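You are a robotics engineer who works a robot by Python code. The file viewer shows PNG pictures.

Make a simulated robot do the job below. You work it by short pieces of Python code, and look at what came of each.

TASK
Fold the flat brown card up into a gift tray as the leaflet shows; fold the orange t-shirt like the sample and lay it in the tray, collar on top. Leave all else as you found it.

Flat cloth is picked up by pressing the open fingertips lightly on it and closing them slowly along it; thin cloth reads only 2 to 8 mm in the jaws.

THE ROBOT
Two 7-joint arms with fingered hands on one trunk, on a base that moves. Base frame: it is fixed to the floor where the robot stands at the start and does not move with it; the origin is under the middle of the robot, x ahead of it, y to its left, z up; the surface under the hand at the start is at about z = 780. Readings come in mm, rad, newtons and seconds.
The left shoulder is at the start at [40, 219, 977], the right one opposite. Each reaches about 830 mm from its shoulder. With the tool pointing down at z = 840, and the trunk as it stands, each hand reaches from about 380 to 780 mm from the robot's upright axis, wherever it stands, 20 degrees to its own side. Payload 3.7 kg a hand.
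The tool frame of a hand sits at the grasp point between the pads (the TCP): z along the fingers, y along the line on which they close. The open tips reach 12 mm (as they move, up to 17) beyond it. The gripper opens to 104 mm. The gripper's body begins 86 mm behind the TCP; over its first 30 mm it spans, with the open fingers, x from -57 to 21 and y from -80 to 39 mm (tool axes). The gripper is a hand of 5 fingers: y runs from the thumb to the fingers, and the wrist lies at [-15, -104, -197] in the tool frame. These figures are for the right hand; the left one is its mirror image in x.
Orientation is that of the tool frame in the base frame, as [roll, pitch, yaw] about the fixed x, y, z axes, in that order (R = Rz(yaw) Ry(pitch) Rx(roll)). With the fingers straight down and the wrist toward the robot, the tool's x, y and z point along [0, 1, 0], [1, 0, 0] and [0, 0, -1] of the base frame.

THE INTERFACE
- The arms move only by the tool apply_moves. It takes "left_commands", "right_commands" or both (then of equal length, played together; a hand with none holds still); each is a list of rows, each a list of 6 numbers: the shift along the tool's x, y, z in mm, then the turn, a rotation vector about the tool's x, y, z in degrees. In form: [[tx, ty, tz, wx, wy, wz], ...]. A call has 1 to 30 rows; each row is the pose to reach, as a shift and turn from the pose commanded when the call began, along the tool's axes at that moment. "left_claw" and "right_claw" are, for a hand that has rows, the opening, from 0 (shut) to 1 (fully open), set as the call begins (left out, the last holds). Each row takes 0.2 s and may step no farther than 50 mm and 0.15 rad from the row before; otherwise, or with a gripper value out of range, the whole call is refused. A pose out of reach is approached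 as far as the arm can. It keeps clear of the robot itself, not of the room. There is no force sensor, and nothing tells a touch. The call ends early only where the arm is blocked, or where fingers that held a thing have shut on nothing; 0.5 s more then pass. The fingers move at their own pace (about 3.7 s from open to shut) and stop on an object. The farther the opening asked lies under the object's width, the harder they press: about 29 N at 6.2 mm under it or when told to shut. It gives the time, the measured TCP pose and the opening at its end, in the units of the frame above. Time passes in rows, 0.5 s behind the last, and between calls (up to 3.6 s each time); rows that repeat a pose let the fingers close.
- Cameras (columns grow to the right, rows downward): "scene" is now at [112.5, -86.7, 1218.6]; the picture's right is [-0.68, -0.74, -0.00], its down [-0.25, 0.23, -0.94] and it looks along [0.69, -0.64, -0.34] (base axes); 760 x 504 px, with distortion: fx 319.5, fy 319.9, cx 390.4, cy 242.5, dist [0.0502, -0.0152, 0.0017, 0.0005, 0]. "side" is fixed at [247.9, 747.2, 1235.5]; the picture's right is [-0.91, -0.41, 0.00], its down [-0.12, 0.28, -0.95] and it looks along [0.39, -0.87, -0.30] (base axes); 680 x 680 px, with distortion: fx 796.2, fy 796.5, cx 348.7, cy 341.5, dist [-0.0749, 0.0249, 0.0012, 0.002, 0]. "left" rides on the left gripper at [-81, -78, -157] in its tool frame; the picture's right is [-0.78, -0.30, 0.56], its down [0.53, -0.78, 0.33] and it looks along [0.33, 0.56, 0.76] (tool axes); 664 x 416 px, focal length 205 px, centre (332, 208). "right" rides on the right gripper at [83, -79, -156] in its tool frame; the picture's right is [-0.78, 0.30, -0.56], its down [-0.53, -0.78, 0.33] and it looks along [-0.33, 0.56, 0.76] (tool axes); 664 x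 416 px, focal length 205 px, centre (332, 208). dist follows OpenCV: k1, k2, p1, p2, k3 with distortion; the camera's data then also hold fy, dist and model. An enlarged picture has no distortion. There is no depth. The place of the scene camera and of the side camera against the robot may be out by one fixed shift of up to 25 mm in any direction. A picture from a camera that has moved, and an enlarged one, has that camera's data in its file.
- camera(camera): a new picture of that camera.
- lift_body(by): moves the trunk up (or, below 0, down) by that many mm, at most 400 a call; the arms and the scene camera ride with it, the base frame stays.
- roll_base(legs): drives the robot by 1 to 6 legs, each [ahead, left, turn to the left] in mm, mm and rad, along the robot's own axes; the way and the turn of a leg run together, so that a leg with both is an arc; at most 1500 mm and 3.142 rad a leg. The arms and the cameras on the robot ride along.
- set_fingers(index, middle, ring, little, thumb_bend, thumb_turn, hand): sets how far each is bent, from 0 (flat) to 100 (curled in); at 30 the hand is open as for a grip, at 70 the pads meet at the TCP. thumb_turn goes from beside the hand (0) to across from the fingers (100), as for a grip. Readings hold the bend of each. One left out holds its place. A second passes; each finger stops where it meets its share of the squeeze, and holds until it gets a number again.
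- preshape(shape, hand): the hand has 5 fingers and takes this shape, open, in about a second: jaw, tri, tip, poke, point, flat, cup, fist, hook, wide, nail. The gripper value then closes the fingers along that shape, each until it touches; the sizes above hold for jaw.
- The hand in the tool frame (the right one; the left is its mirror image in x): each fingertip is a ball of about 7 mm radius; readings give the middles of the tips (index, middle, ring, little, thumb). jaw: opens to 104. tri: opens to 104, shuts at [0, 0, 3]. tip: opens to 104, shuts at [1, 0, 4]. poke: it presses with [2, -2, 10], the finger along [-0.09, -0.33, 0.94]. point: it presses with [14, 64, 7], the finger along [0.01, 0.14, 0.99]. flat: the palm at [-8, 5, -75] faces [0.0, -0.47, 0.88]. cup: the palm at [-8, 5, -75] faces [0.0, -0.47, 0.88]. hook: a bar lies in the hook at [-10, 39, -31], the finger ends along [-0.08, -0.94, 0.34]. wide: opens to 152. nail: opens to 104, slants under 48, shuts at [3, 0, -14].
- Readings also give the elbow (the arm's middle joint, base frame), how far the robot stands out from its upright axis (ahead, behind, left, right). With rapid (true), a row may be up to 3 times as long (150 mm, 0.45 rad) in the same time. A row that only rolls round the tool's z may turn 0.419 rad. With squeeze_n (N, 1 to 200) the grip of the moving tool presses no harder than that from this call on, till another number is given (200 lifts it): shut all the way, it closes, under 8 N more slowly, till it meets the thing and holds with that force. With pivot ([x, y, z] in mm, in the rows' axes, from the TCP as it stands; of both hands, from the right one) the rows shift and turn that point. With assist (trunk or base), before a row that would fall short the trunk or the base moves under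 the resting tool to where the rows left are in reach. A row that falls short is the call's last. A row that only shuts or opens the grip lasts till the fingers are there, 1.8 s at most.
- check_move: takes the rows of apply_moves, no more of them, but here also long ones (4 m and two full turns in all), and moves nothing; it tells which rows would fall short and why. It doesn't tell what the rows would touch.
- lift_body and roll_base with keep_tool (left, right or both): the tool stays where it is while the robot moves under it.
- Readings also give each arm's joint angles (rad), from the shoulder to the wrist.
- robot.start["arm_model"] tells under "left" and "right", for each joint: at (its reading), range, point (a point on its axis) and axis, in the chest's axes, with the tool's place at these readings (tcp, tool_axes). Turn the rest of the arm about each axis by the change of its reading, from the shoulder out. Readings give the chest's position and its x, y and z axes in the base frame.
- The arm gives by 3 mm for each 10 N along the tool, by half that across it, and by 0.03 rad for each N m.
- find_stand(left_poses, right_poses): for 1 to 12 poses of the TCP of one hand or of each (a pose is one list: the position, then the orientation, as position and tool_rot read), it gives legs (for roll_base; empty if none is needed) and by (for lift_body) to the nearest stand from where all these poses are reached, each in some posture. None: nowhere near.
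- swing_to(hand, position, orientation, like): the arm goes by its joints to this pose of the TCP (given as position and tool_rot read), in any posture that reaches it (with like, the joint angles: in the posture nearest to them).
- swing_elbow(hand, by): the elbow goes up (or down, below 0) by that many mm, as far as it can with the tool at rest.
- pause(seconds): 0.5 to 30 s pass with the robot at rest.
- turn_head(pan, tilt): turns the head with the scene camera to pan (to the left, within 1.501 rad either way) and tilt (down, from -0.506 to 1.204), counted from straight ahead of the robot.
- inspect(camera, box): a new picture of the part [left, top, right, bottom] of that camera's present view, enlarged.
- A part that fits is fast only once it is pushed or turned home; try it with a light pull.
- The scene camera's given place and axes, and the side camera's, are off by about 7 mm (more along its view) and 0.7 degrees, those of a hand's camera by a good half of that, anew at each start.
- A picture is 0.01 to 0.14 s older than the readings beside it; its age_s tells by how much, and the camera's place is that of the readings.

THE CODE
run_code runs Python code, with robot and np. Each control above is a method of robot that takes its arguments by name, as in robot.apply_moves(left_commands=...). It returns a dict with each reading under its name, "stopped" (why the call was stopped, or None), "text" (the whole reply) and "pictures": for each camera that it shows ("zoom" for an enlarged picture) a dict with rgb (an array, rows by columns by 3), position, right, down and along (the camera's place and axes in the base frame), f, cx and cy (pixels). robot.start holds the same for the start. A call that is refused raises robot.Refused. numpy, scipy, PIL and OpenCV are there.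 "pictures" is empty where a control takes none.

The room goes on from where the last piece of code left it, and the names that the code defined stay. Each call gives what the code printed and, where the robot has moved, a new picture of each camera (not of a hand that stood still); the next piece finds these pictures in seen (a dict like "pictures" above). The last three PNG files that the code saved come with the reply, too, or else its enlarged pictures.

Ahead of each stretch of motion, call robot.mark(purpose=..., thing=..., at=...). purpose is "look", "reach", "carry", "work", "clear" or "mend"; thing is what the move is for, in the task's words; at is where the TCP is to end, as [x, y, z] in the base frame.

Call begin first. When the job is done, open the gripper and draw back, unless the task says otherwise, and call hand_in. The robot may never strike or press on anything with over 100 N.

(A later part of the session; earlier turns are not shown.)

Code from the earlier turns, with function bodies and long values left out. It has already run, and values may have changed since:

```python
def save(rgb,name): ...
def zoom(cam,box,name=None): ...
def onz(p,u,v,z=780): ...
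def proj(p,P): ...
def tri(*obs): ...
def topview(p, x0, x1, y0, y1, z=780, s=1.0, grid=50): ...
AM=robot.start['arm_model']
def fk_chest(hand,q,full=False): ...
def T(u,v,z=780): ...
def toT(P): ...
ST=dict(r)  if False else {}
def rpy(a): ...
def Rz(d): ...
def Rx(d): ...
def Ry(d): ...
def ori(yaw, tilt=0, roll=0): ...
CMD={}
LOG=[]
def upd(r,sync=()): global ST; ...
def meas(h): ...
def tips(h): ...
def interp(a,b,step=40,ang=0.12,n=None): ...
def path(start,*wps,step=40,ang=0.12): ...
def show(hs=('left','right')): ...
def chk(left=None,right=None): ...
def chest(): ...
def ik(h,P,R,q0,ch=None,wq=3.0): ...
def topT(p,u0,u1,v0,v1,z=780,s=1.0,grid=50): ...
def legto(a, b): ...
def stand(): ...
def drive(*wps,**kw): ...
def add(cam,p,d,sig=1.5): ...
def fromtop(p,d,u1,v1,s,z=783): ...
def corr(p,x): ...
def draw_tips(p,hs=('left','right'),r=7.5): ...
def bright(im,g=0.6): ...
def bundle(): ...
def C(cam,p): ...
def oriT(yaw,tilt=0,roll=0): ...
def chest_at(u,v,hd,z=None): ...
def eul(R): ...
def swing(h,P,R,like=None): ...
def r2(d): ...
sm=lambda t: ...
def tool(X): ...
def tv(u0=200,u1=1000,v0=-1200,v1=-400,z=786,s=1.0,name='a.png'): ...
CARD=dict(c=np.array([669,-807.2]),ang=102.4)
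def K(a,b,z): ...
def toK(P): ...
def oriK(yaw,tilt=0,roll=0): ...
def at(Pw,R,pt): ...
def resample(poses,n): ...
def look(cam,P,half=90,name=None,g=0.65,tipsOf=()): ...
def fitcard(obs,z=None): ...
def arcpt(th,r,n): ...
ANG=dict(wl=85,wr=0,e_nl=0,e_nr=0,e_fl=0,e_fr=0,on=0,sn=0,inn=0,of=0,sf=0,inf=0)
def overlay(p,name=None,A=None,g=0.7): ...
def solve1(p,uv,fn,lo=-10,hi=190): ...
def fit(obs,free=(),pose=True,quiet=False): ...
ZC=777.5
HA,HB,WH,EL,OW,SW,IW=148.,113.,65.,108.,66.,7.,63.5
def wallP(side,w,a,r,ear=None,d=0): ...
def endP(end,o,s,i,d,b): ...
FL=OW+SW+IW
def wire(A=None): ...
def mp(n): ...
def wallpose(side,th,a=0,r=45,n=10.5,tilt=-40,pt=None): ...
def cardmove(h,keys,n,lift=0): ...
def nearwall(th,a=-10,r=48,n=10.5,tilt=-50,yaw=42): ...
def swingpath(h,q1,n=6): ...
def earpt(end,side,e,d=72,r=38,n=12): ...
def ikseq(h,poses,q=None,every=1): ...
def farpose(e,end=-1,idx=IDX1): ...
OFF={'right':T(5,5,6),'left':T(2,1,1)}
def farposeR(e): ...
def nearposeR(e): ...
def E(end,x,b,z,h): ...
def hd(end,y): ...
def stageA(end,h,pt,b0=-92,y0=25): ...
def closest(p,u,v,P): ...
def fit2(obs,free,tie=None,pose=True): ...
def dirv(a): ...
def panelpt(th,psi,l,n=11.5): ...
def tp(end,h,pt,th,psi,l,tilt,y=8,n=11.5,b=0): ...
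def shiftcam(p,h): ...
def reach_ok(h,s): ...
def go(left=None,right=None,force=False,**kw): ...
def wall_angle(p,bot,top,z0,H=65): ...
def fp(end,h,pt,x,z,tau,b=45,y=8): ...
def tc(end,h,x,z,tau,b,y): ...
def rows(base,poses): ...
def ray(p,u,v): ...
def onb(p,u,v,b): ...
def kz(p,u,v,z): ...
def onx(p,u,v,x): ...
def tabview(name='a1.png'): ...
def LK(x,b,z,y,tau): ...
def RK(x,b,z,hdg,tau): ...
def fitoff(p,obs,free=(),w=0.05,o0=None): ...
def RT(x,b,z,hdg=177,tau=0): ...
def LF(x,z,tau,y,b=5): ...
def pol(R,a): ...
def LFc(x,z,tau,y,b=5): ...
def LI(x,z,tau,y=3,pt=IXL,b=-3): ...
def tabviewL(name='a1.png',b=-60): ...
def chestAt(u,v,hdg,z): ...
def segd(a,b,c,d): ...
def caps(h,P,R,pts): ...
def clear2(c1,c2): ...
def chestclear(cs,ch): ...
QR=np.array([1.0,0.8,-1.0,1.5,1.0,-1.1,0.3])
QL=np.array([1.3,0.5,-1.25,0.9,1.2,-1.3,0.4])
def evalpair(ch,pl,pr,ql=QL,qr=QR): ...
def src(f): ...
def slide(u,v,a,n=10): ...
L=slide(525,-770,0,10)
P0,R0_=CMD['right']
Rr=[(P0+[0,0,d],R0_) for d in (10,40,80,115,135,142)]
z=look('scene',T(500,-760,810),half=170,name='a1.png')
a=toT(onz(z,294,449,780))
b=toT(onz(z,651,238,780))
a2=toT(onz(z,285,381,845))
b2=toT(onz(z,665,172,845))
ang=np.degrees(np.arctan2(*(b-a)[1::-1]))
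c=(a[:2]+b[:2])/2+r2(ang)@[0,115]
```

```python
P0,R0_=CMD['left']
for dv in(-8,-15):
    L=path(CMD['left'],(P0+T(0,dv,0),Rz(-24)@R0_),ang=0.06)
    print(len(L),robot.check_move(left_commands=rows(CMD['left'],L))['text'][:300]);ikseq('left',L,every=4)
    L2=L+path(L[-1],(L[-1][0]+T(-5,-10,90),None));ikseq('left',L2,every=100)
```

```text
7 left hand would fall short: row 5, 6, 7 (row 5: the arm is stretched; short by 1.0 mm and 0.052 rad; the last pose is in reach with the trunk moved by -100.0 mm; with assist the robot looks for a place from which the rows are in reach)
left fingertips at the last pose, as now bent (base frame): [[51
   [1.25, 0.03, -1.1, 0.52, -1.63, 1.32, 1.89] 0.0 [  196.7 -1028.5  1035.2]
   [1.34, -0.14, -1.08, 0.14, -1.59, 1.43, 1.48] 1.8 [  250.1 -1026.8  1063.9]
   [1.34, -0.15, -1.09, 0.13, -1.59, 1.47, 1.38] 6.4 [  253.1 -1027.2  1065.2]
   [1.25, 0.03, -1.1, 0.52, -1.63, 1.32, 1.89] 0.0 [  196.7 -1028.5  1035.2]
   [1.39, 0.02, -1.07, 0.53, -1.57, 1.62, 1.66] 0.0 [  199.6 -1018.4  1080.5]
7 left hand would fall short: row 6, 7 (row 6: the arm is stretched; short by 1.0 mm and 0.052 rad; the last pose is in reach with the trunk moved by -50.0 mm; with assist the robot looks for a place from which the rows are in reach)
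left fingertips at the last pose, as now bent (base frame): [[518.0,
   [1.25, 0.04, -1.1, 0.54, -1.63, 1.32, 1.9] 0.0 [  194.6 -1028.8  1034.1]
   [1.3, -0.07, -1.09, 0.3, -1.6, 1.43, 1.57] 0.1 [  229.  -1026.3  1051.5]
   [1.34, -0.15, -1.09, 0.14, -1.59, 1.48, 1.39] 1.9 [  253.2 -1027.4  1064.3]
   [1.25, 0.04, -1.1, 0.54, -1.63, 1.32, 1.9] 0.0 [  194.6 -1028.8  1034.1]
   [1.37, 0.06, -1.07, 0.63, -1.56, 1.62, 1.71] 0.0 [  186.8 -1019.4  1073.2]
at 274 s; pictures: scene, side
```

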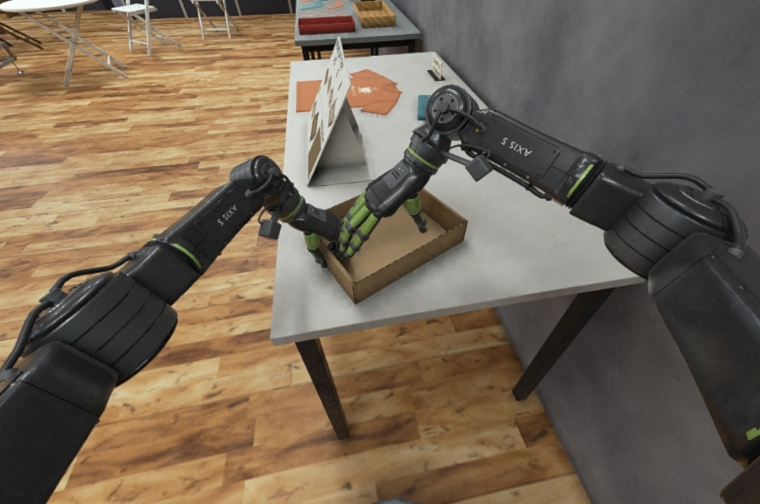

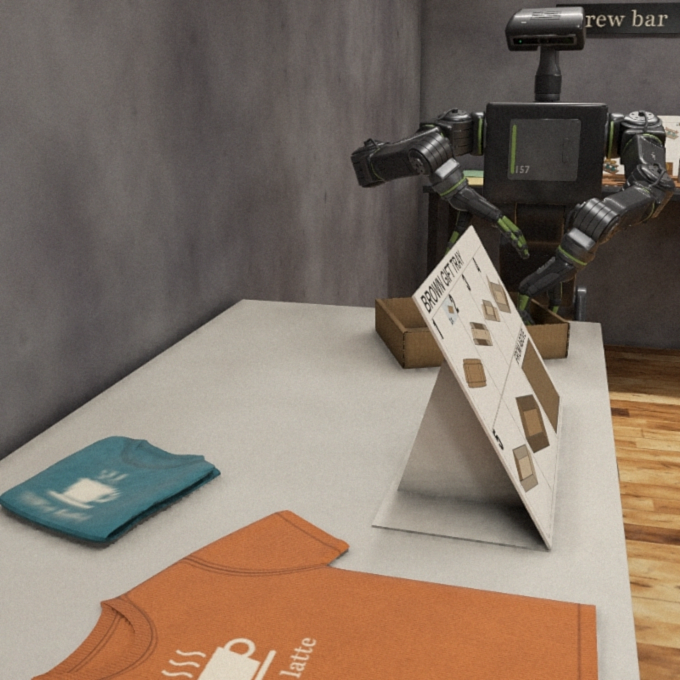

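```python
P0,R0_=CMD['left']
L=[(P0+[0,0,1],R0_)]*3+[(P0+[0,0,4],R0_)]+path((P0+[0,0,4],R0_),(P0+T(-2,-2,65),None,25),(P0+T(-60,-50,150),None,40))
Pr,Rr_=CMD['right']
Rr=path(CMD['right'],(Pr+T(70,-10,40),None,15))
robot.mark(purpose='clear',thing='gift tray',at=[float(x) for x in L[-1][0]])
r=go(L,Rr,lc=0.45)
```

```text
left T [ 318.6 -820.   950.3] err [-2.   1.7  2.6] rot err [ 0.1 -1.2  0.4] open 47.7 elbowT [   83.1 -1041.   1074. ] q [1.36, 0.4, -1.03, 1.17, -1.54, 1.56, 2.32]
right T [ 583.4 -857.4  961.7] err [-1.  -1.6  1.4] rot err [-0.   0.  -0.1] open 129.8 elbowT [  814.7 -1075.   1091.9] q [1.4, 0.68, -1.16, 1.28, -1.18, 1.58, 1.98]
at 277 s; pictures: scene, right, left, side
```

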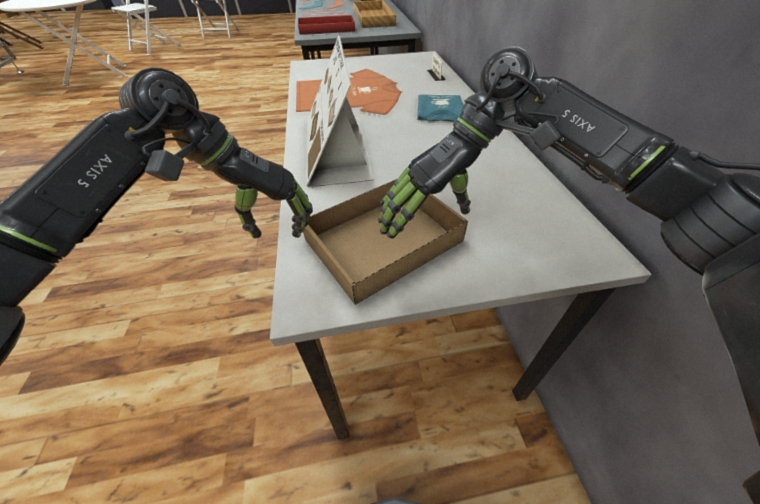

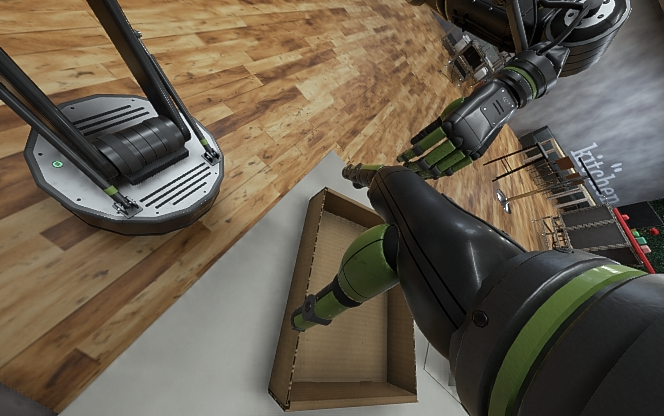

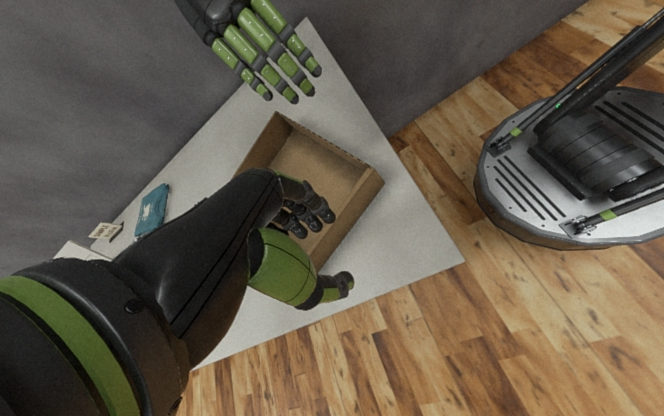

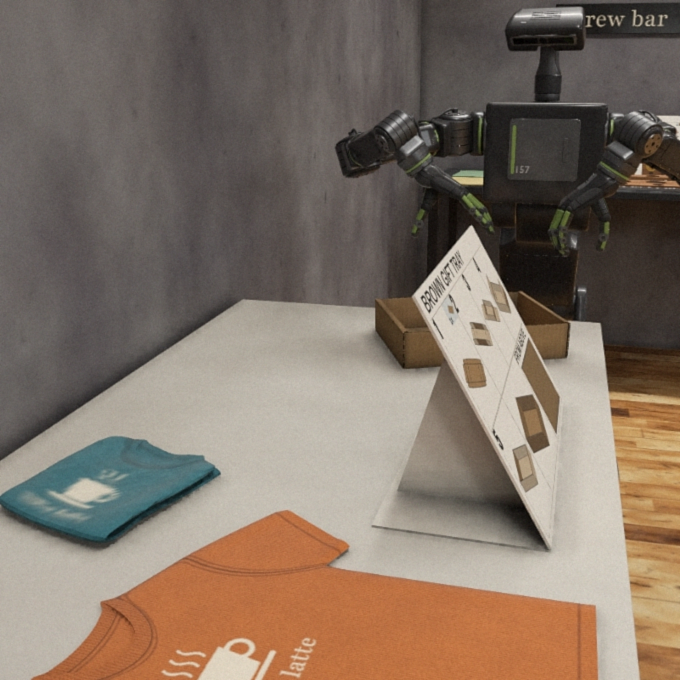

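```python
z=look('scene',K(0,0,810),half=130,name='a1.png',g=0.6)
z1=look('right',K(-138,-30,790),half=55,g=0.5)
z2=look('right',K(138,0,790),half=85,g=0.5)
save(np.vstack([bright(z1['rgb'],0.5),bright(z2['rgb'],0.5)]),'a2.png')
z3=look('side',K(-138,60,800),half=55,name='a3.png',g=0.5)
```

```text
at 277 s; pictures: a1.png, a2.png, a3.png
```

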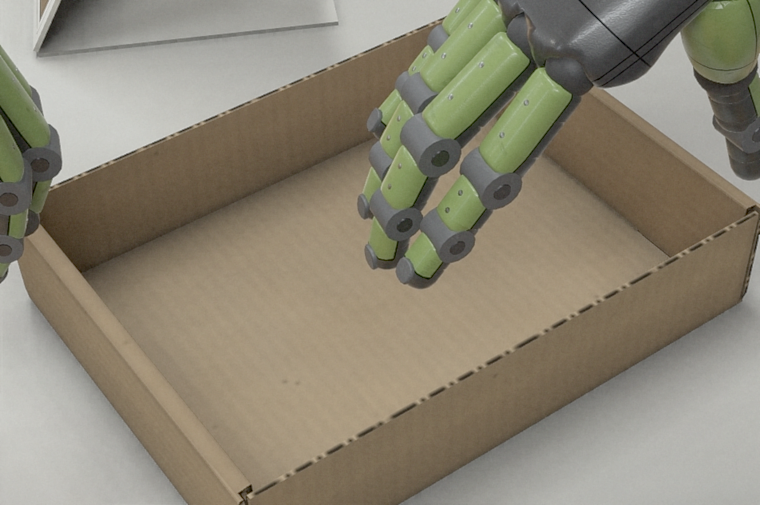

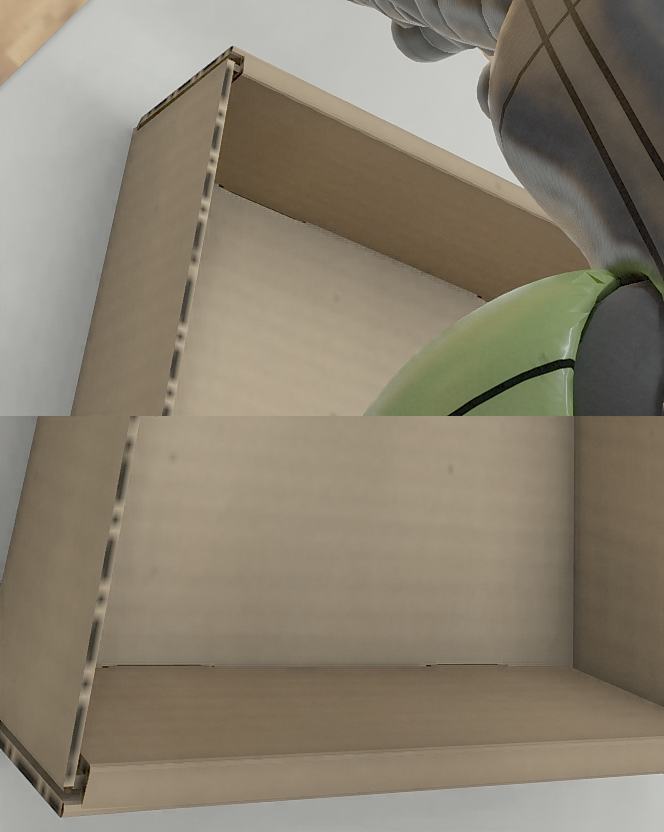

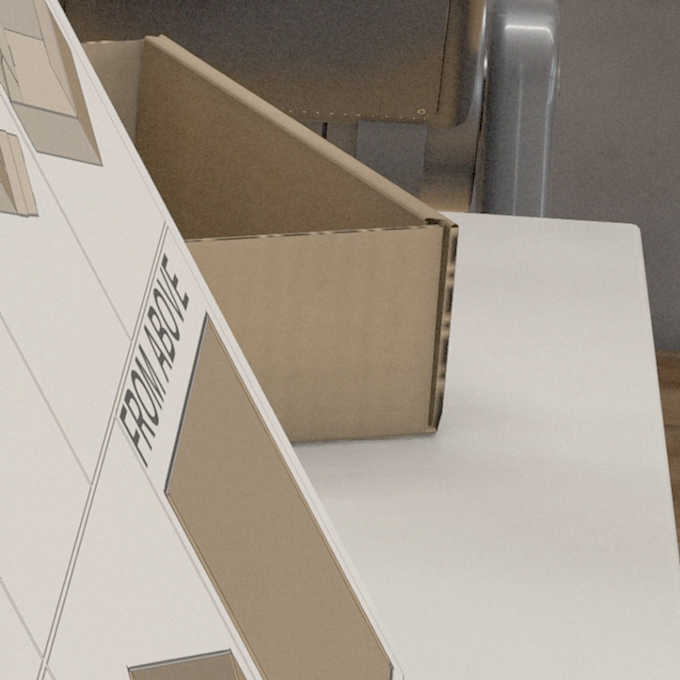

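```python
z1=look('side',T(305,60,782),half=60,name='a1.png',g=0.8)
z2=look('side',T(620,-30,782),half=110,name='a2.png',g=0.8)
z3=look('side',T(870,-50,790),half=150,name='a3.png',g=0.7)
```

```text
at 277 s; pictures: a1.png, a2.png, a3.png
```

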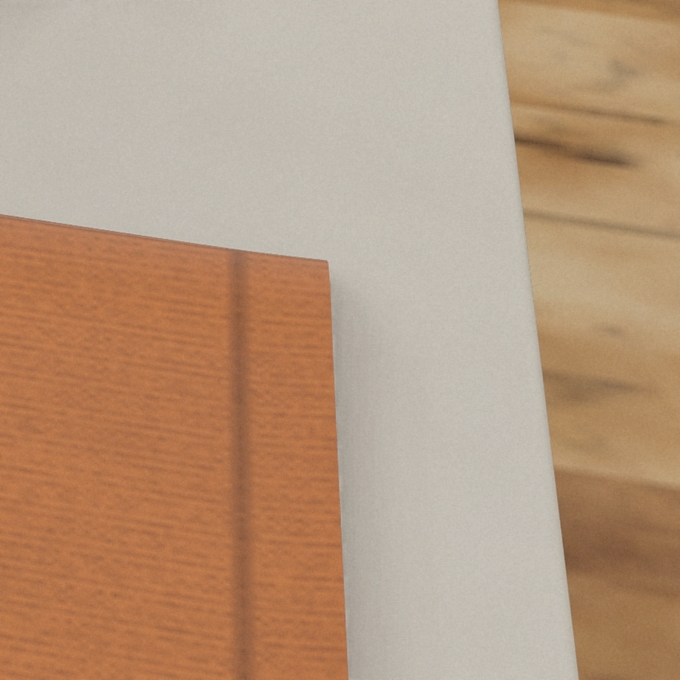

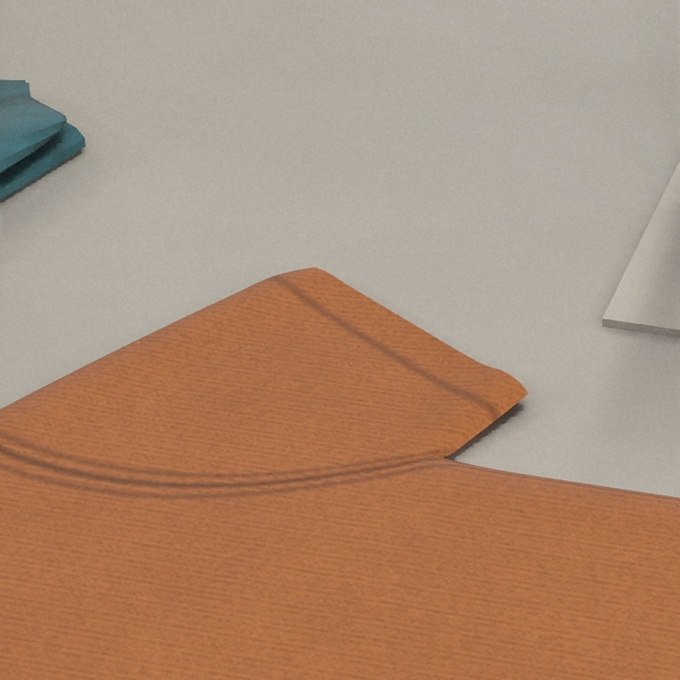

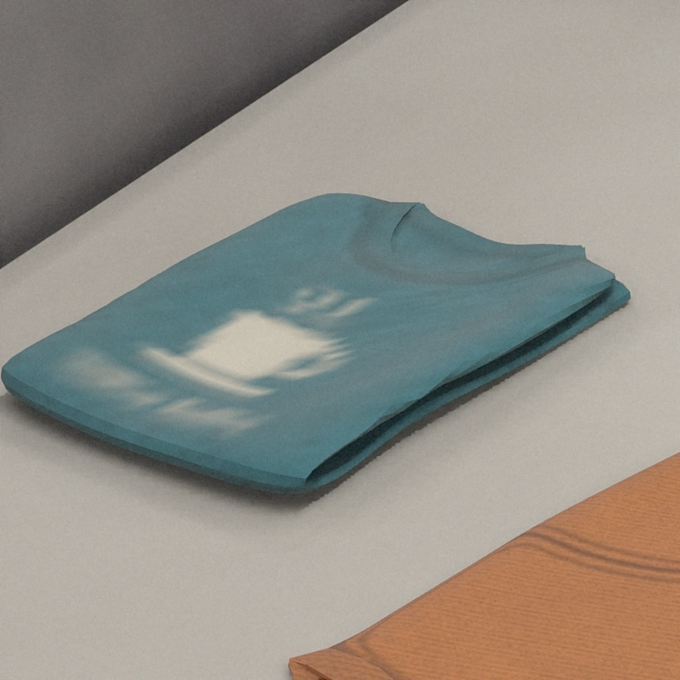

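```python
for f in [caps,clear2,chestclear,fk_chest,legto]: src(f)
print(ST['stands out'],chest(),stand())
print(np.round(AM['left']['range'],2).tolist());print(np.round(AM['right']['range'],2).tolist())
print(QL,QR)
print(LOG[-1])
```

```text
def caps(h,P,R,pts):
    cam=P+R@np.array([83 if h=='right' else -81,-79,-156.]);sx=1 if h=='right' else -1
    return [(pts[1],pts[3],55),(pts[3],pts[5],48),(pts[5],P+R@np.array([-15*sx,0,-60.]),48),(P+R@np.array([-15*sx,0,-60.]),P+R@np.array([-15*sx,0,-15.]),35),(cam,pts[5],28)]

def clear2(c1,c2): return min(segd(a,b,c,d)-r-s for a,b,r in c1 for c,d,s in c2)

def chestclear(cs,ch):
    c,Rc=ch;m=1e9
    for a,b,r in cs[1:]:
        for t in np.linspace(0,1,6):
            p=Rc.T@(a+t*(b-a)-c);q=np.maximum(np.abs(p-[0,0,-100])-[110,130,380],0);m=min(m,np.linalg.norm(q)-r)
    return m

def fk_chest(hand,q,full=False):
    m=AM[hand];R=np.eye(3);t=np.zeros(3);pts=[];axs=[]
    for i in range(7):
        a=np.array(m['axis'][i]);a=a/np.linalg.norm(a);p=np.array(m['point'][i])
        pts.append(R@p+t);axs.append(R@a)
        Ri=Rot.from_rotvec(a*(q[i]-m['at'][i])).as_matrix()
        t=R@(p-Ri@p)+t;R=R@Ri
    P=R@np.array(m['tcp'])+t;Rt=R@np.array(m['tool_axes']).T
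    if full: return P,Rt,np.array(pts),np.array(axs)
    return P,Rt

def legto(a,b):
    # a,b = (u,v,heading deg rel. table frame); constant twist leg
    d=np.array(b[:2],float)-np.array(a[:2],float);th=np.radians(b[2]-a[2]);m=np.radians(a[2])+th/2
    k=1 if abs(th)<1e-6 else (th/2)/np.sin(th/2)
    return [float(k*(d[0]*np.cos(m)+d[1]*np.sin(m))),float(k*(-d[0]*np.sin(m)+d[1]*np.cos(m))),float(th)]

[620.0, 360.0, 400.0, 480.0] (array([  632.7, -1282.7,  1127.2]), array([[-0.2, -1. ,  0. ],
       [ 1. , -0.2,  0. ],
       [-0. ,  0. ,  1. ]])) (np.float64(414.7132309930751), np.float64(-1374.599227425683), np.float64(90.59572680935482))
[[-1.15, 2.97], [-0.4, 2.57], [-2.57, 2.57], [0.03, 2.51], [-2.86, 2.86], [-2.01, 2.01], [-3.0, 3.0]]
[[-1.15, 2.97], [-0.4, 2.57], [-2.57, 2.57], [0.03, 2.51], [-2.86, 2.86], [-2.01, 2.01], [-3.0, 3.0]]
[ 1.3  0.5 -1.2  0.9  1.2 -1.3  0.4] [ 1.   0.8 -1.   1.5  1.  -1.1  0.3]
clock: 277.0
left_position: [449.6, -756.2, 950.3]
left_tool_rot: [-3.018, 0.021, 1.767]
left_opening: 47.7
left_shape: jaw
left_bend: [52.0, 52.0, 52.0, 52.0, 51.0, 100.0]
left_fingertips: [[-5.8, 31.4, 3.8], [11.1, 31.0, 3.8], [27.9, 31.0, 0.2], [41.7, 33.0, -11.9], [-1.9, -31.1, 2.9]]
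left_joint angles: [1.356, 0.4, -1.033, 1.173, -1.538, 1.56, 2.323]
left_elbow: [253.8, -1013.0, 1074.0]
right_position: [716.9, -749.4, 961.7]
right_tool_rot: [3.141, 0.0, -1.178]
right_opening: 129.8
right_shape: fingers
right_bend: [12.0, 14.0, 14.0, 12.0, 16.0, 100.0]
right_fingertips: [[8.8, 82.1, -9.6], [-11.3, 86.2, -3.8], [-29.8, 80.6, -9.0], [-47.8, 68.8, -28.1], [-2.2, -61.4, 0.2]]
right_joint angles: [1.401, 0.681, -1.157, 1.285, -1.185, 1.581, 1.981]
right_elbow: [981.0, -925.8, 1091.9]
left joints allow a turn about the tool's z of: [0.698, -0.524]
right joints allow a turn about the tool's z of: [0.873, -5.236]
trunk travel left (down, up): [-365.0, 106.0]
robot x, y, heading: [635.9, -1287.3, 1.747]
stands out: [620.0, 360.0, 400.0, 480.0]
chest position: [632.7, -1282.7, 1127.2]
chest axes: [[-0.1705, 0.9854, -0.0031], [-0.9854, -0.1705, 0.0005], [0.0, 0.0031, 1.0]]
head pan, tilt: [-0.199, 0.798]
at 277 s; pictures: none, as the robot has not moved
```

```python
import time,itertools
RG=np.array(AM['left']['range'])
def marg(q): return float(np.min(np.minimum(q-RG[:,0],RG[:,1]-q)))
VC=192
keys=[(VC-90,786),(VC+115,980),(VC+90,786),(VC-115,980)]
def trystand(u,v,hd,z,hl,hr,tl=0,tr=0,rl=0,rr=0,ul=720,ur=322,verbose=False):
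    ch=chestAt(u,v,hd,z);ql,qr=QL.copy(),QR.copy();w=dict(e=0,arm=1e9,chest=1e9,m=9,q4=9)
    for vv,zz in keys:
        o=evalpair(ch,(T(ul,vv,zz),oriT(hl,tl,rl)),(T(ur,vv,zz),oriT(hr,tr,rr)),ql,qr);ql,qr=o['ql'],o['qr']
        w['e']=max(w['e'],o['el'],o['er']);w['arm']=min(w['arm'],o['arm']);w['chest']=min(w['chest'],o['chest']);w['m']=min(w['m'],marg(ql),marg(qr));w['q4']=min(w['q4'],ql[3])
        if verbose: print(vv,zz,np.round(ql,2).tolist(),round(o['el'],1),np.round(qr,2).tolist(),round(o['er'],1),round(o['arm']),round(o['chest']))
        if w['e']>8 and not verbose: break
    return w
t0=time.time()
for hl,hr in[(-15,10),(-45,-45),(-60,-60),(-90,-90),(-30,-90)]:
    best=[]
    for (u,v,hd) in[(-10,365,-42),(-10,450,-45),(-10,520,-50),(30,450,-45),(30,530,-55),(-10,300,-35)]:
        w=trystand(u,v,hd,1050,hl,hr)
        print((hl,hr),(u,v,hd),{k:round(x,2) for k,x in w.items()})
print(time.time()-t0)
```

```text
(-15, 10) (-10, 365, -42) {'e': 0.11, 'arm': np.float64(79.64), 'chest': np.float64(44.23), 'm': 0.21, 'q4': np.float64(0.28)}
(-15, 10) (-10, 450, -45) {'e': 12.71, 'arm': np.float64(182.29), 'chest': np.float64(215.4), 'm': 0.1, 'q4': np.float64(0.13)}
(-15, 10) (-10, 520, -50) {'e': 35.75, 'arm': np.float64(202.44), 'chest': np.float64(217.42), 'm': 0.1, 'q4': np.float64(0.13)}
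(-15, 10) (30, 450, -45) {'e': 11.68, 'arm': np.float64(138.43), 'chest': np.float64(56.29), 'm': 0.1, 'q4': np.float64(0.13)}
(-15, 10) (30, 530, -55) {'e': 8.13, 'arm': np.float64(211.02), 'chest': np.float64(221.46), 'm': 0.1, 'q4': np.float64(0.13)}
(-15, 10) (-10, 300, -35) {'e': 0.03, 'arm': np.float64(51.76), 'chest': np.float64(44.45), 'm': 0.07, 'q4': np.float64(0.56)}
(-45, -45) (-10, 365, -42) {'e': 0.13, 'arm': np.float64(63.72), 'chest': np.float64(32.86), 'm': 0.02, 'q4': np.float64(0.25)}
(-45, -45) (-10, 450, -45) {'e': 10.38, 'arm': np.float64(118.4), 'chest': np.float64(180.21), 'm': 0.1, 'q4': np.float64(0.13)}
(-45, -45) (-10, 520, -50) {'e': 30.82, 'arm': np.float64(137.78), 'chest': np.float64(203.81), 'm': 0.1, 'q4': np.float64(0.13)}
(-45, -45) (30, 450, -45) {'e': 6.85, 'arm': np.float64(108.41), 'chest': np.float64(45.24), 'm': 0.02, 'q4': np.float64(0.13)}
(-45, -45) (30, 530, -55) {'e': 19.77, 'arm': np.float64(140.11), 'chest': np.float64(91.98), 'm': 0.02, 'q4': np.float64(0.13)}
(-45, -45) (-10, 300, -35) {'e': 4.74, 'arm': np.float64(40.8), 'chest': np.float64(22.26), 'm': 0.02, 'q4': np.float64(0.48)}
(-60, -60) (-10, 365, -42) {'e': 7.6, 'arm': np.float64(62.8), 'chest': np.float64(41.23), 'm': 0.02, 'q4': np.float64(0.13)}
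(-60, -60) (-10, 450, -45) {'e': 17.89, 'arm': np.float64(120.56), 'chest': np.float64(176.66), 'm': 0.1, 'q4': np.float64(0.13)}
(-60, -60) (-10, 520, -50) {'e': 36.8, 'arm': np.float64(135.23), 'chest': np.float64(196.41), 'm': 0.1, 'q4': np.float64(0.13)}
(-60, -60) (30, 450, -45) {'e': 12.65, 'arm': np.float64(115.65), 'chest': np.float64(44.92), 'm': 0.02, 'q4': np.float64(0.13)}
(-60, -60) (30, 530, -55) {'e': 24.24, 'arm': np.float64(145.69), 'chest': np.float64(86.89), 'm': 0.02, 'q4': np.float64(0.13)}
(-60, -60) (-10, 300, -35) {'e': 20.97, 'arm': np.float64(45.19), 'chest': np.float64(31.01), 'm': 0.02, 'q4': np.float64(0.59)}
(-90, -90) (-10, 365, -42) {'e': 22.38, 'arm': np.float64(98.05), 'chest': np.float64(183.77), 'm': 0.02, 'q4': np.float64(0.13)}
(-90, -90) (-10, 450, -45) {'e': 45.18, 'arm': np.float64(132.51), 'chest': np.float64(204.77), 'm': 0.02, 'q4': np.float64(0.13)}
(-90, -90) (-10, 520, -50) {'e': 61.69, 'arm': np.float64(146.25), 'chest': np.float64(185.34), 'm': 0.02, 'q4': np.float64(0.13)}
(-90, -90) (30, 450, -45) {'e': 22.3, 'arm': np.float64(144.43), 'chest': np.float64(198.81), 'm': 0.02, 'q4': np.float64(0.13)}
(-90, -90) (30, 530, -55) {'e': 31.36, 'arm': np.float64(159.8), 'chest': np.float64(185.37), 'm': 0.02, 'q4': np.float64(0.13)}
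(-90, -90) (-10, 300, -35) {'e': 20.42, 'arm': np.float64(70.58), 'chest': np.float64(155.43), 'm': 0.02, 'q4': np.float64(0.13)}
(-30, -90) (-10, 365, -42) {'e': 28.66, 'arm': np.float64(93.76), 'chest': np.float64(64.81), 'm': 0.02, 'q4': np.float64(0.76)}
(-30, -90) (-10, 450, -45) {'e': 8.55, 'arm': np.float64(80.32), 'chest': np.float64(204.77), 'm': 0.02, 'q4': np.float64(0.13)}
(-30, -90) (-10, 520, -50) {'e': 30.46, 'arm': np.float64(89.47), 'chest': np.float64(185.34), 'm': 0.02, 'q4': np.float64(0.13)}
(-30, -90) (30, 450, -45) {'e': 6.51, 'arm': np.float64(82.31), 'chest': np.float64(71.6), 'm': 0.02, 'q4': np.float64(0.13)}
(-30, -90) (30, 530, -55) {'e': 79.12, 'arm': np.float64(19.71), 'chest': np.float64(100.91), 'm': 0.02, 'q4': np.float64(0.05)}
(-30, -90) (-10, 300, -35) {'e': 47.04, 'arm': np.float64(79.11), 'chest': np.float64(59.6), 'm': 0.02, 'q4': np.float64(0.85)}
8.9597008228302
at 277 s; pictures: none, as the robot has not moved
```

```python
keys=[(VC-86,786),(VC+118,980),(VC+86,786),(VC-118,980)]
res=[]
t0=time.time()
for u,v,hd,z in itertools.product((-10,15),(320,360),(-36,-43,-50),(1000,1060,1120)):
    w=trystand(u,v,hd,z,-10,8,ul=725,ur=325)
    if w['e']<1: res.append(((u,v,hd,z),w))
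for k,w in sorted(res,key=lambda x:-min(x[1]['m']/0.2,x[1]['q4']/0.5,x[1]['arm']/50,x[1]['chest']/40))[:16]:
    print(k,{a:round(float(x),2) for a,x in w.items()})
print(time.time()-t0)
```

```text
(-10, 360, -43, 1120) {'e': 0.03, 'arm': 46.16, 'chest': 48.12, 'm': 0.17, 'q4': 0.5}
(-10, 360, -43, 1060) {'e': 0.1, 'arm': 63.8, 'chest': 48.12, 'm': 0.15, 'q4': 0.29}
(15, 360, -43, 1000) {'e': 0.06, 'arm': 79.07, 'chest': 23.12, 'm': 0.18, 'q4': 0.4}
(15, 360, -43, 1060) {'e': 0.03, 'arm': 59.57, 'chest': 23.12, 'm': 0.15, 'q4': 0.65}
(15, 360, -43, 1120) {'e': 0.02, 'arm': 38.78, 'chest': 23.12, 'm': 0.14, 'q4': 0.75}
(15, 360, -50, 1000) {'e': 0.02, 'arm': 55.28, 'chest': 19.66, 'm': 0.09, 'q4': 0.77}
(15, 360, -50, 1060) {'e': 0.02, 'arm': 38.02, 'chest': 19.66, 'm': 0.09, 'q4': 0.91}
(-10, 360, -50, 1120) {'e': 0.02, 'arm': 22.13, 'chest': 44.65, 'm': 0.08, 'q4': 0.83}
(-10, 320, -36, 1120) {'e': 0.03, 'arm': 34.22, 'chest': 49.52, 'm': 0.08, 'q4': 0.47}
(-10, 320, -36, 1060) {'e': 0.22, 'arm': 53.48, 'chest': 49.52, 'm': 0.07, 'q4': 0.21}
(15, 360, -36, 1120) {'e': 0.09, 'arm': 63.52, 'chest': 30.12, 'm': 0.07, 'q4': 0.3}
(15, 320, -36, 1000) {'e': 0.07, 'arm': 65.75, 'chest': 24.52, 'm': 0.07, 'q4': 0.38}
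(-10, 360, -50, 1000) {'e': 0.04, 'arm': 62.0, 'chest': 44.65, 'm': 0.06, 'q4': 0.54}
(-10, 360, -50, 1060) {'e': 0.02, 'arm': 45.65, 'chest': 44.65, 'm': 0.06, 'q4': 0.73}
(15, 360, -50, 1120) {'e': 0.01, 'arm': 12.65, 'chest': 19.66, 'm': 0.1, 'q4': 0.99}
(15, 320, -43, 1000) {'e': 0.02, 'arm': 44.32, 'chest': 18.52, 'm': 0.04, 'q4': 0.76}
11.23436951637268
at 277 s; pictures: none, as the robot has not moved
```

```python
def rel(f,l,z,hd,st=None,tilt=0,roll=0):
    u,v,h=st or stand();p=np.array([u,v])+r2(h)@[f,l];return (T(p[0],p[1],z),oriT(h+hd,tilt,roll))
cl=rel(450,330,1000,15);cr=rel(420,-230,1000,30)
ql,e1,_=ik('left',*cl,QL);qr,e2,_=ik('right',*cr,QR)
print(np.round(ql,2).tolist(),e1,np.round(qr,2).tolist(),e2)
swingpath('left',ql,8);print();swingpath('right',qr,8)
```

```text
[1.37, 1.29, -1.08, 2.17, 1.11, -1.55, 1.07] 0.10958598835675004 [1.14, 1.2, -0.81, 2.2, 1.4, -1.36, 0.41] 0.0404429096190126
  tcp [ 316.7 -820.4  951. ] thumb [ 285.5 -823.3  951.9] index [ 347.6 -825.4  943.5] elbow [   81.7 -1038.   1072.9]
  tcp [ 377.3 -806.4 1031.5] thumb [ 349.9 -806.7 1016.4] index [ 407.9 -812.3 1039.2] elbow [   44.9 -1053.7  1076.7]
  tcp [ 386.1 -792.3 1138.2] thumb [ 368.3 -792.7 1112.5] index [ 410.9 -796.6 1158.2] elbow [   10.5 -1073.9  1081.4]
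  tcp [ 339.5 -768.  1220.6] thumb [ 332.5 -771.3 1190.3] index [ 356.  -766.8 1248.1] elbow [  -21.1 -1098.2  1086.9]
  tcp [ 261.2 -741.4 1238.5] thumb [ 263.  -750.5 1208.7] index [ 269.5 -731.5 1268. ] elbow [  -49.3 -1126.2  1093.1]
  tcp [ 182.6 -741.5 1183.8] thumb [ 190.2 -758.1 1158.5] index [ 184.5 -721.  1208.5] elbow [  -73.6 -1157.5  1099.9]
  tcp [ 122.6 -800.3 1086.1] thumb [ 132.9 -824.9 1069.7] index [ 120.8 -771.  1099.1] elbow [  -93.7 -1191.5  1107.2]
  tcp [  80.  -927.9 1000. ] thumb [  90.2 -957.4  997.1] index [  77.2 -896.1  996.2] elbow [ -109.2 -1227.8  1114.8]

  tcp [ 582.  -858.   962.8] thumb [ 641.3 -842.2  962.7] index [ 503.9 -885.   972.3] elbow [  813.4 -1072.5  1092. ]
  tcp [ 501.  -843.6 1044. ] thumb [ 552.8 -824.9 1016.8] index [ 437.2 -876.2 1086.2] elbow [  832.3 -1088.1  1086.6]
  tcp [ 479.2 -823.9 1147.7] thumb [ 517.1 -808.1 1102.1] index [ 434.3 -854.1 1210.8] elbow [  850.1 -1105.1  1082.5]
  tcp [ 510.3 -793.8 1218.7] thumb [ 535.  -788.1 1162.7] index [ 480.7 -811.9 1294.3] elbow [  866.7 -1123.3  1080.1]
  tcp [ 560.5 -767.  1222.9] thumb [ 576.2 -778.3 1164.6] index [ 540.  -762.6 1303.3] elbow [  882.  -1142.5  1079.2]
  tcp [ 598.6 -772.  1163.2] thumb [ 612.3 -804.4 1112.8] index [ 578.7 -737.8 1236.3] elbow [  895.8 -1162.6  1080.1]
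  tcp [ 618.8 -833.6 1073.8] thumb [ 639.1 -883.2 1043.7] index [ 588.4 -773.5 1122.4] elbow [  908.1 -1183.3  1082.7]
  tcp [ 640.3 -952.1 1000. ] thumb [  673.5 -1003.9   999.8] index [ 591.  -886.  1009.6] elbow [  918.8 -1204.4  1087.2]
at 277 s; pictures: none, as the robot has not moved
```

```python
def track(a,b,n=8):
    f,l,th=legto(a,b);out=[]
    for t in np.linspace(0,1,n+1):
        x=th*t
        if abs(th)<1e-6: d=np.array([f,l])*t
        else: d=np.array([[np.sin(x),-(1-np.cos(x))],[1-np.cos(x),np.sin(x)]])@np.array([f,l])/th
        p=np.array(a[:2])+r2(a[2])@d;out.append((p[0],p[1],a[2]+np.degrees(x)))
    return out
WP=[(230,-1310,80),(-100,-850,4.5),(-10,360,-43)]
cur=stand()
for w in WP:
    for s in track(cur,w,6)[1:]:
        print(np.round(s),'L',np.round(toT(rel(450,330,1010,15,s)[0])),'R',np.round(toT(rel(420,-230,1010,30,s)[0])),'leg',round(np.hypot(s[0]-300,s[1]+890)),round(np.hypot(s[0]-300,s[1]-610)))
    cur=w
```

```text
[  383. -1366.    89.] L [  62. -910. 1010.] R [ 622. -951. 1010.] leg 483 1978
[  352. -1357.    87.] L [  45. -891. 1010.] R [ 603. -949. 1010.] leg 470 1968
[  321. -1347.    85.] L [  29. -871. 1010.] R [ 585. -947. 1010.] leg 457 1957
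[  290. -1335.    84.] L [  13. -851. 1010.] R [ 566. -944. 1010.] leg 445 1945
[  260. -1323.    82.] L [  -2. -830. 1010.] R [ 548. -940. 1010.] leg 435 1934
[  230. -1310.    80.] L [ -17. -810. 1010.] R [ 529. -936. 1010.] leg 426 1921
[  137. -1271.    67.] L [   5. -728. 1010.] R [ 510. -971. 1010.] leg 414 1888
[   54. -1212.    55.] L [  44. -654. 1010.] R [  484. -1001.  1010.] leg 405 1838
[  -14. -1136.    42.] L [  98. -590. 1010.] R [  452. -1024.  1010.] leg 399 1774
[  -63. -1048.    30.] L [ 164. -539. 1010.] R [  415. -1040.  1010.] leg 396 1697
[ -93. -951.   17.] L [ 241. -503. 1010.] R [  376. -1048.  1010.] leg 397 1610
[-100. -850.    4.] L [ 323. -486. 1010.] R [  337. -1046.  1010.] leg 402 1514
[-156. -650.   -3.] L [ 313. -347. 1010.] R [ 250. -904. 1010.] leg 515 1340
[-183. -444.  -11.] L [ 323. -208. 1010.] R [ 183. -752. 1010.] leg 658 1159
[-182. -236.  -19.] L [ 351.  -72. 1010.] R [ 138. -591. 1010.] leg 813 973
[-153.  -30.  -27.] L [ 399.   58. 1010.] R [ 116. -426. 1010.] leg 972 784
[-95. 170. -35.] L [ 463.  181. 1010.] R [ 117. -260. 1010.] leg 1131 591
[-10. 360. -43.] L [ 544.  294. 1010.] R [ 140.  -95. 1010.] leg 1288 398
at 277 s; pictures: none, as the robot has not moved
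```

```python
cl=rel(450,330,1010,15);cr=rel(420,-230,1010,30)
ql,e1,_=ik('left',*cl,QL);qr,e2,_=ik('right',*cr,QR)
robot.mark(purpose='clear',thing='gift tray',at=[float(x) for x in cr[0]])
r=swing('right',*cr,like=qr)
robot.mark(purpose='clear',thing='gift tray',at=[float(x) for x in cl[0]])
r=swing('left',*cl,like=ql)
print(chest()[0],ST['stands out'])
zt=look('scene',K(0,0,810),half=190,name='a1.png',g=0.7)
```

```text
None
right T [ 640.7 -952.9 1010. ] err [0. 0. 0.] rot err [0. 0. 0.] open 129.8 elbowT [  918.3 -1201.9  1088.1] q [1.16, 1.18, -0.78, 2.2, 1.42, -1.39, 0.41]
None
left T [  80.  -927.6 1010.4] err [0. 0. 0.] rot err [0. 0. 0.] open 47.5 elbowT [ -107.1 -1227.   1115.9] q [1.36, 1.28, -1.04, 2.15, 1.12, -1.58, 1.05]
[  632.5 -1285.1  1128.1] [510.0, 360.0, 590.0, 580.0]
at 287 s; pictures: scene, right, left, side, a1.png
```

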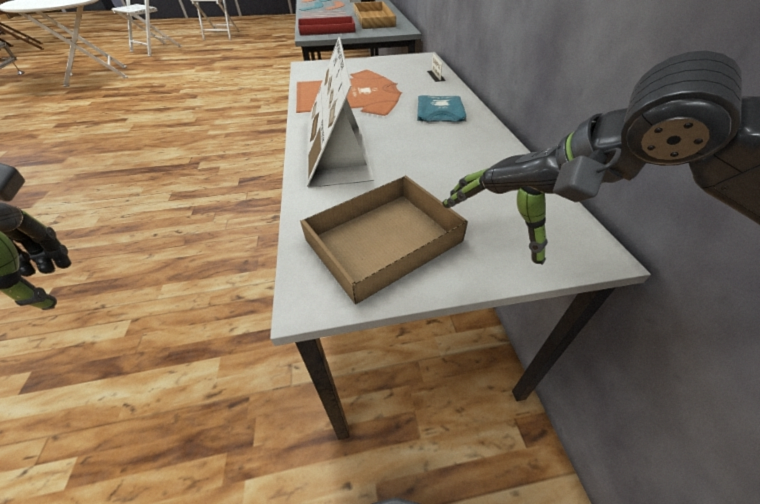

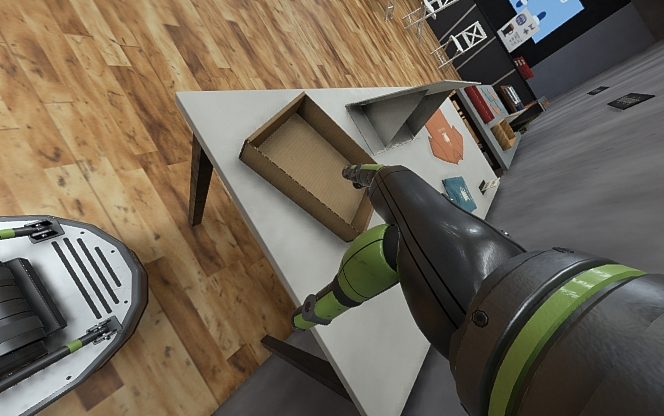

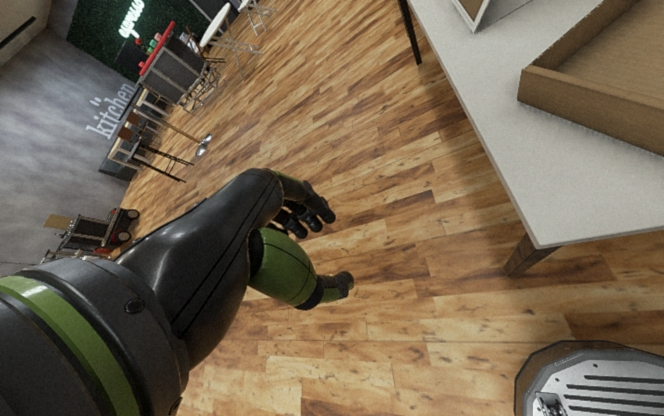

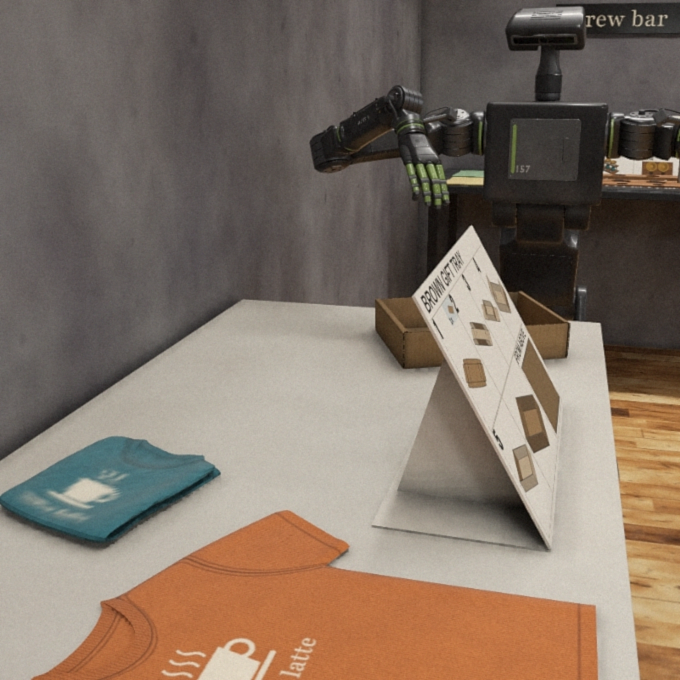

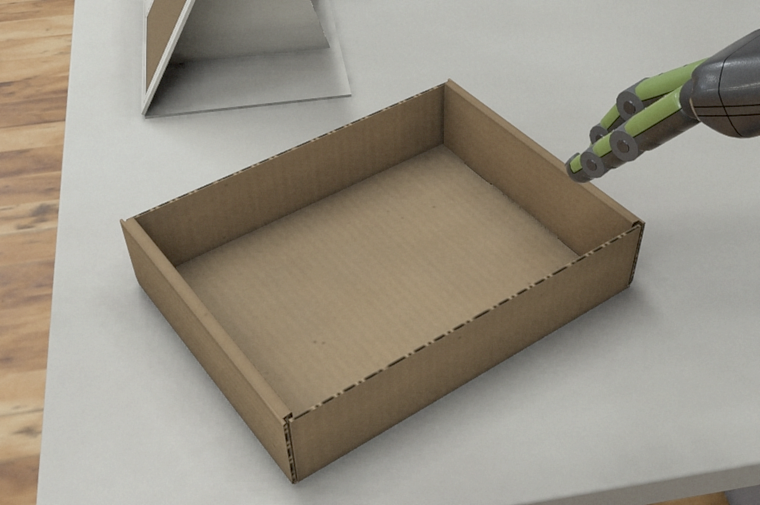

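```python
TR_top=[toT(onz(zt,*p,845)) for p in[(286,421),(644,222),(449,79),(121,221)]]
print(np.round(TR_top))
c=np.mean(TR_top,0);d=(TR_top[1]-TR_top[0])+(TR_top[2]-TR_top[3]);print(c,np.degrees(np.arctan2(d[1],d[0])))
CARD['c']=c[:2];CARD['ang']=float(np.degrees(np.arctan2(d[1],d[0])))
z1=look('right',K(-138,0,800),half=85,name='a1.png',g=0.5)
z2=look('scene',K(138,0,800),half=70,name='a2.png',g=0.5)
```

```text
[[ 425. -881.  845.]
 [ 698. -756.  845.]
 [ 602. -551.  845.]
 [ 329. -679.  845.]]
[ 513.1 -716.7  845. ] 24.942110246350698
at 287 s; pictures: a1.png, a2.png
```

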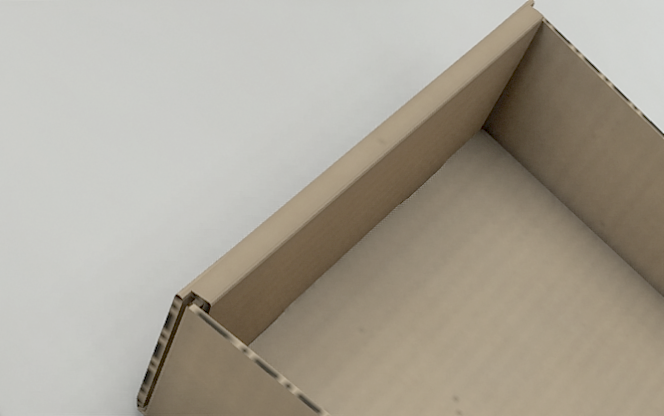

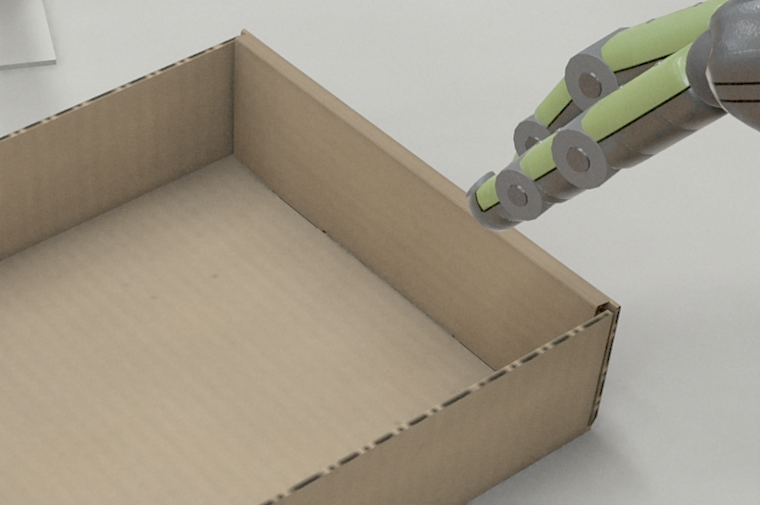

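```python
robot.mark(purpose='reach',thing='orange t-shirt',at=[float(x) for x in rel(450,330,1010,15,WP[-1])[0]])
r=drive(*WP)
r=upd(robot.turn_head(pan=0.45,tilt=0.85))
show();print(chest()[0])
```

```text
[[49.31, 189.66, -0.18], [69.97, 605.23, -1.32], [-323.13, 1206.27, -0.83]]
None [ 22.3 360.2 -44.3] [510.0, 360.0, 590.0, 580.0]
left T [ 571.8  286.8 1009.9] err [ 0.2  0.7 -0.3] rot err [0. 0. 0.] open 47.5 elbowT [ 488.5  630.  1116. ] q [1.36, 1.28, -1.04, 2.15, 1.12, -1.58, 1.05]
right T [ 162.3  -95.3 1010.6] err [0.4 0.8 0.4] rot err [0. 0. 0.] open 129.8 elbowT [-208.8 -120.1 1088.1] q [1.17, 1.18, -0.79, 2.19, 1.42, -1.4, 0.41]
[ -37.2  359.6 1128. ]
at 299 s; pictures: scene, right, left, side
```

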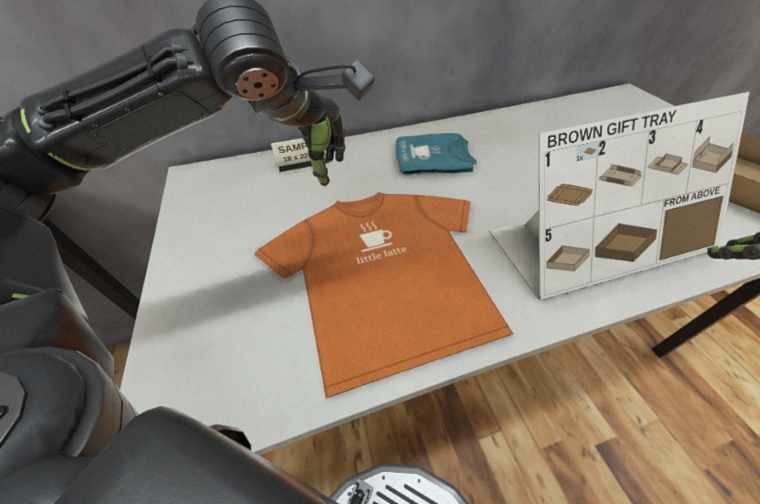

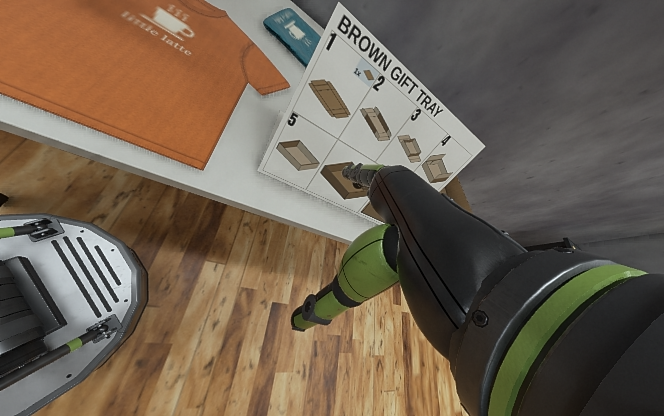

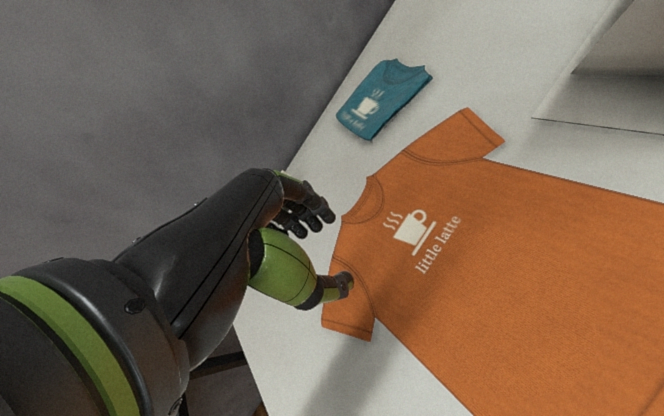

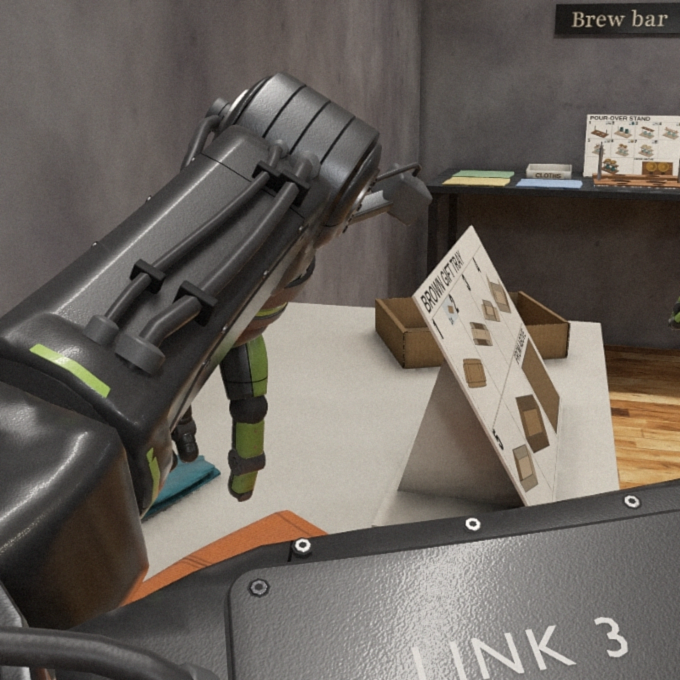

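```python
zs=look('scene',T(530,190,782),half=230,name='a1.png',g=0.9)
save(topT(zs,250,820,-120,500,782,1.4),'a2.png')
pl=C('left',seen['left']);pr=C('right',seen['right'])
a=topT(pl,250,820,-120,500,782,1.0);b=topT(pr,250,820,-120,500,782,1.0)
save(np.hstack([a,b]),'a3.png')
print(toT(zs['position']))
```

```text
[ 132.   322.  1321.3]
at 299 s; pictures: a1.png, a2.png, a3.png
```

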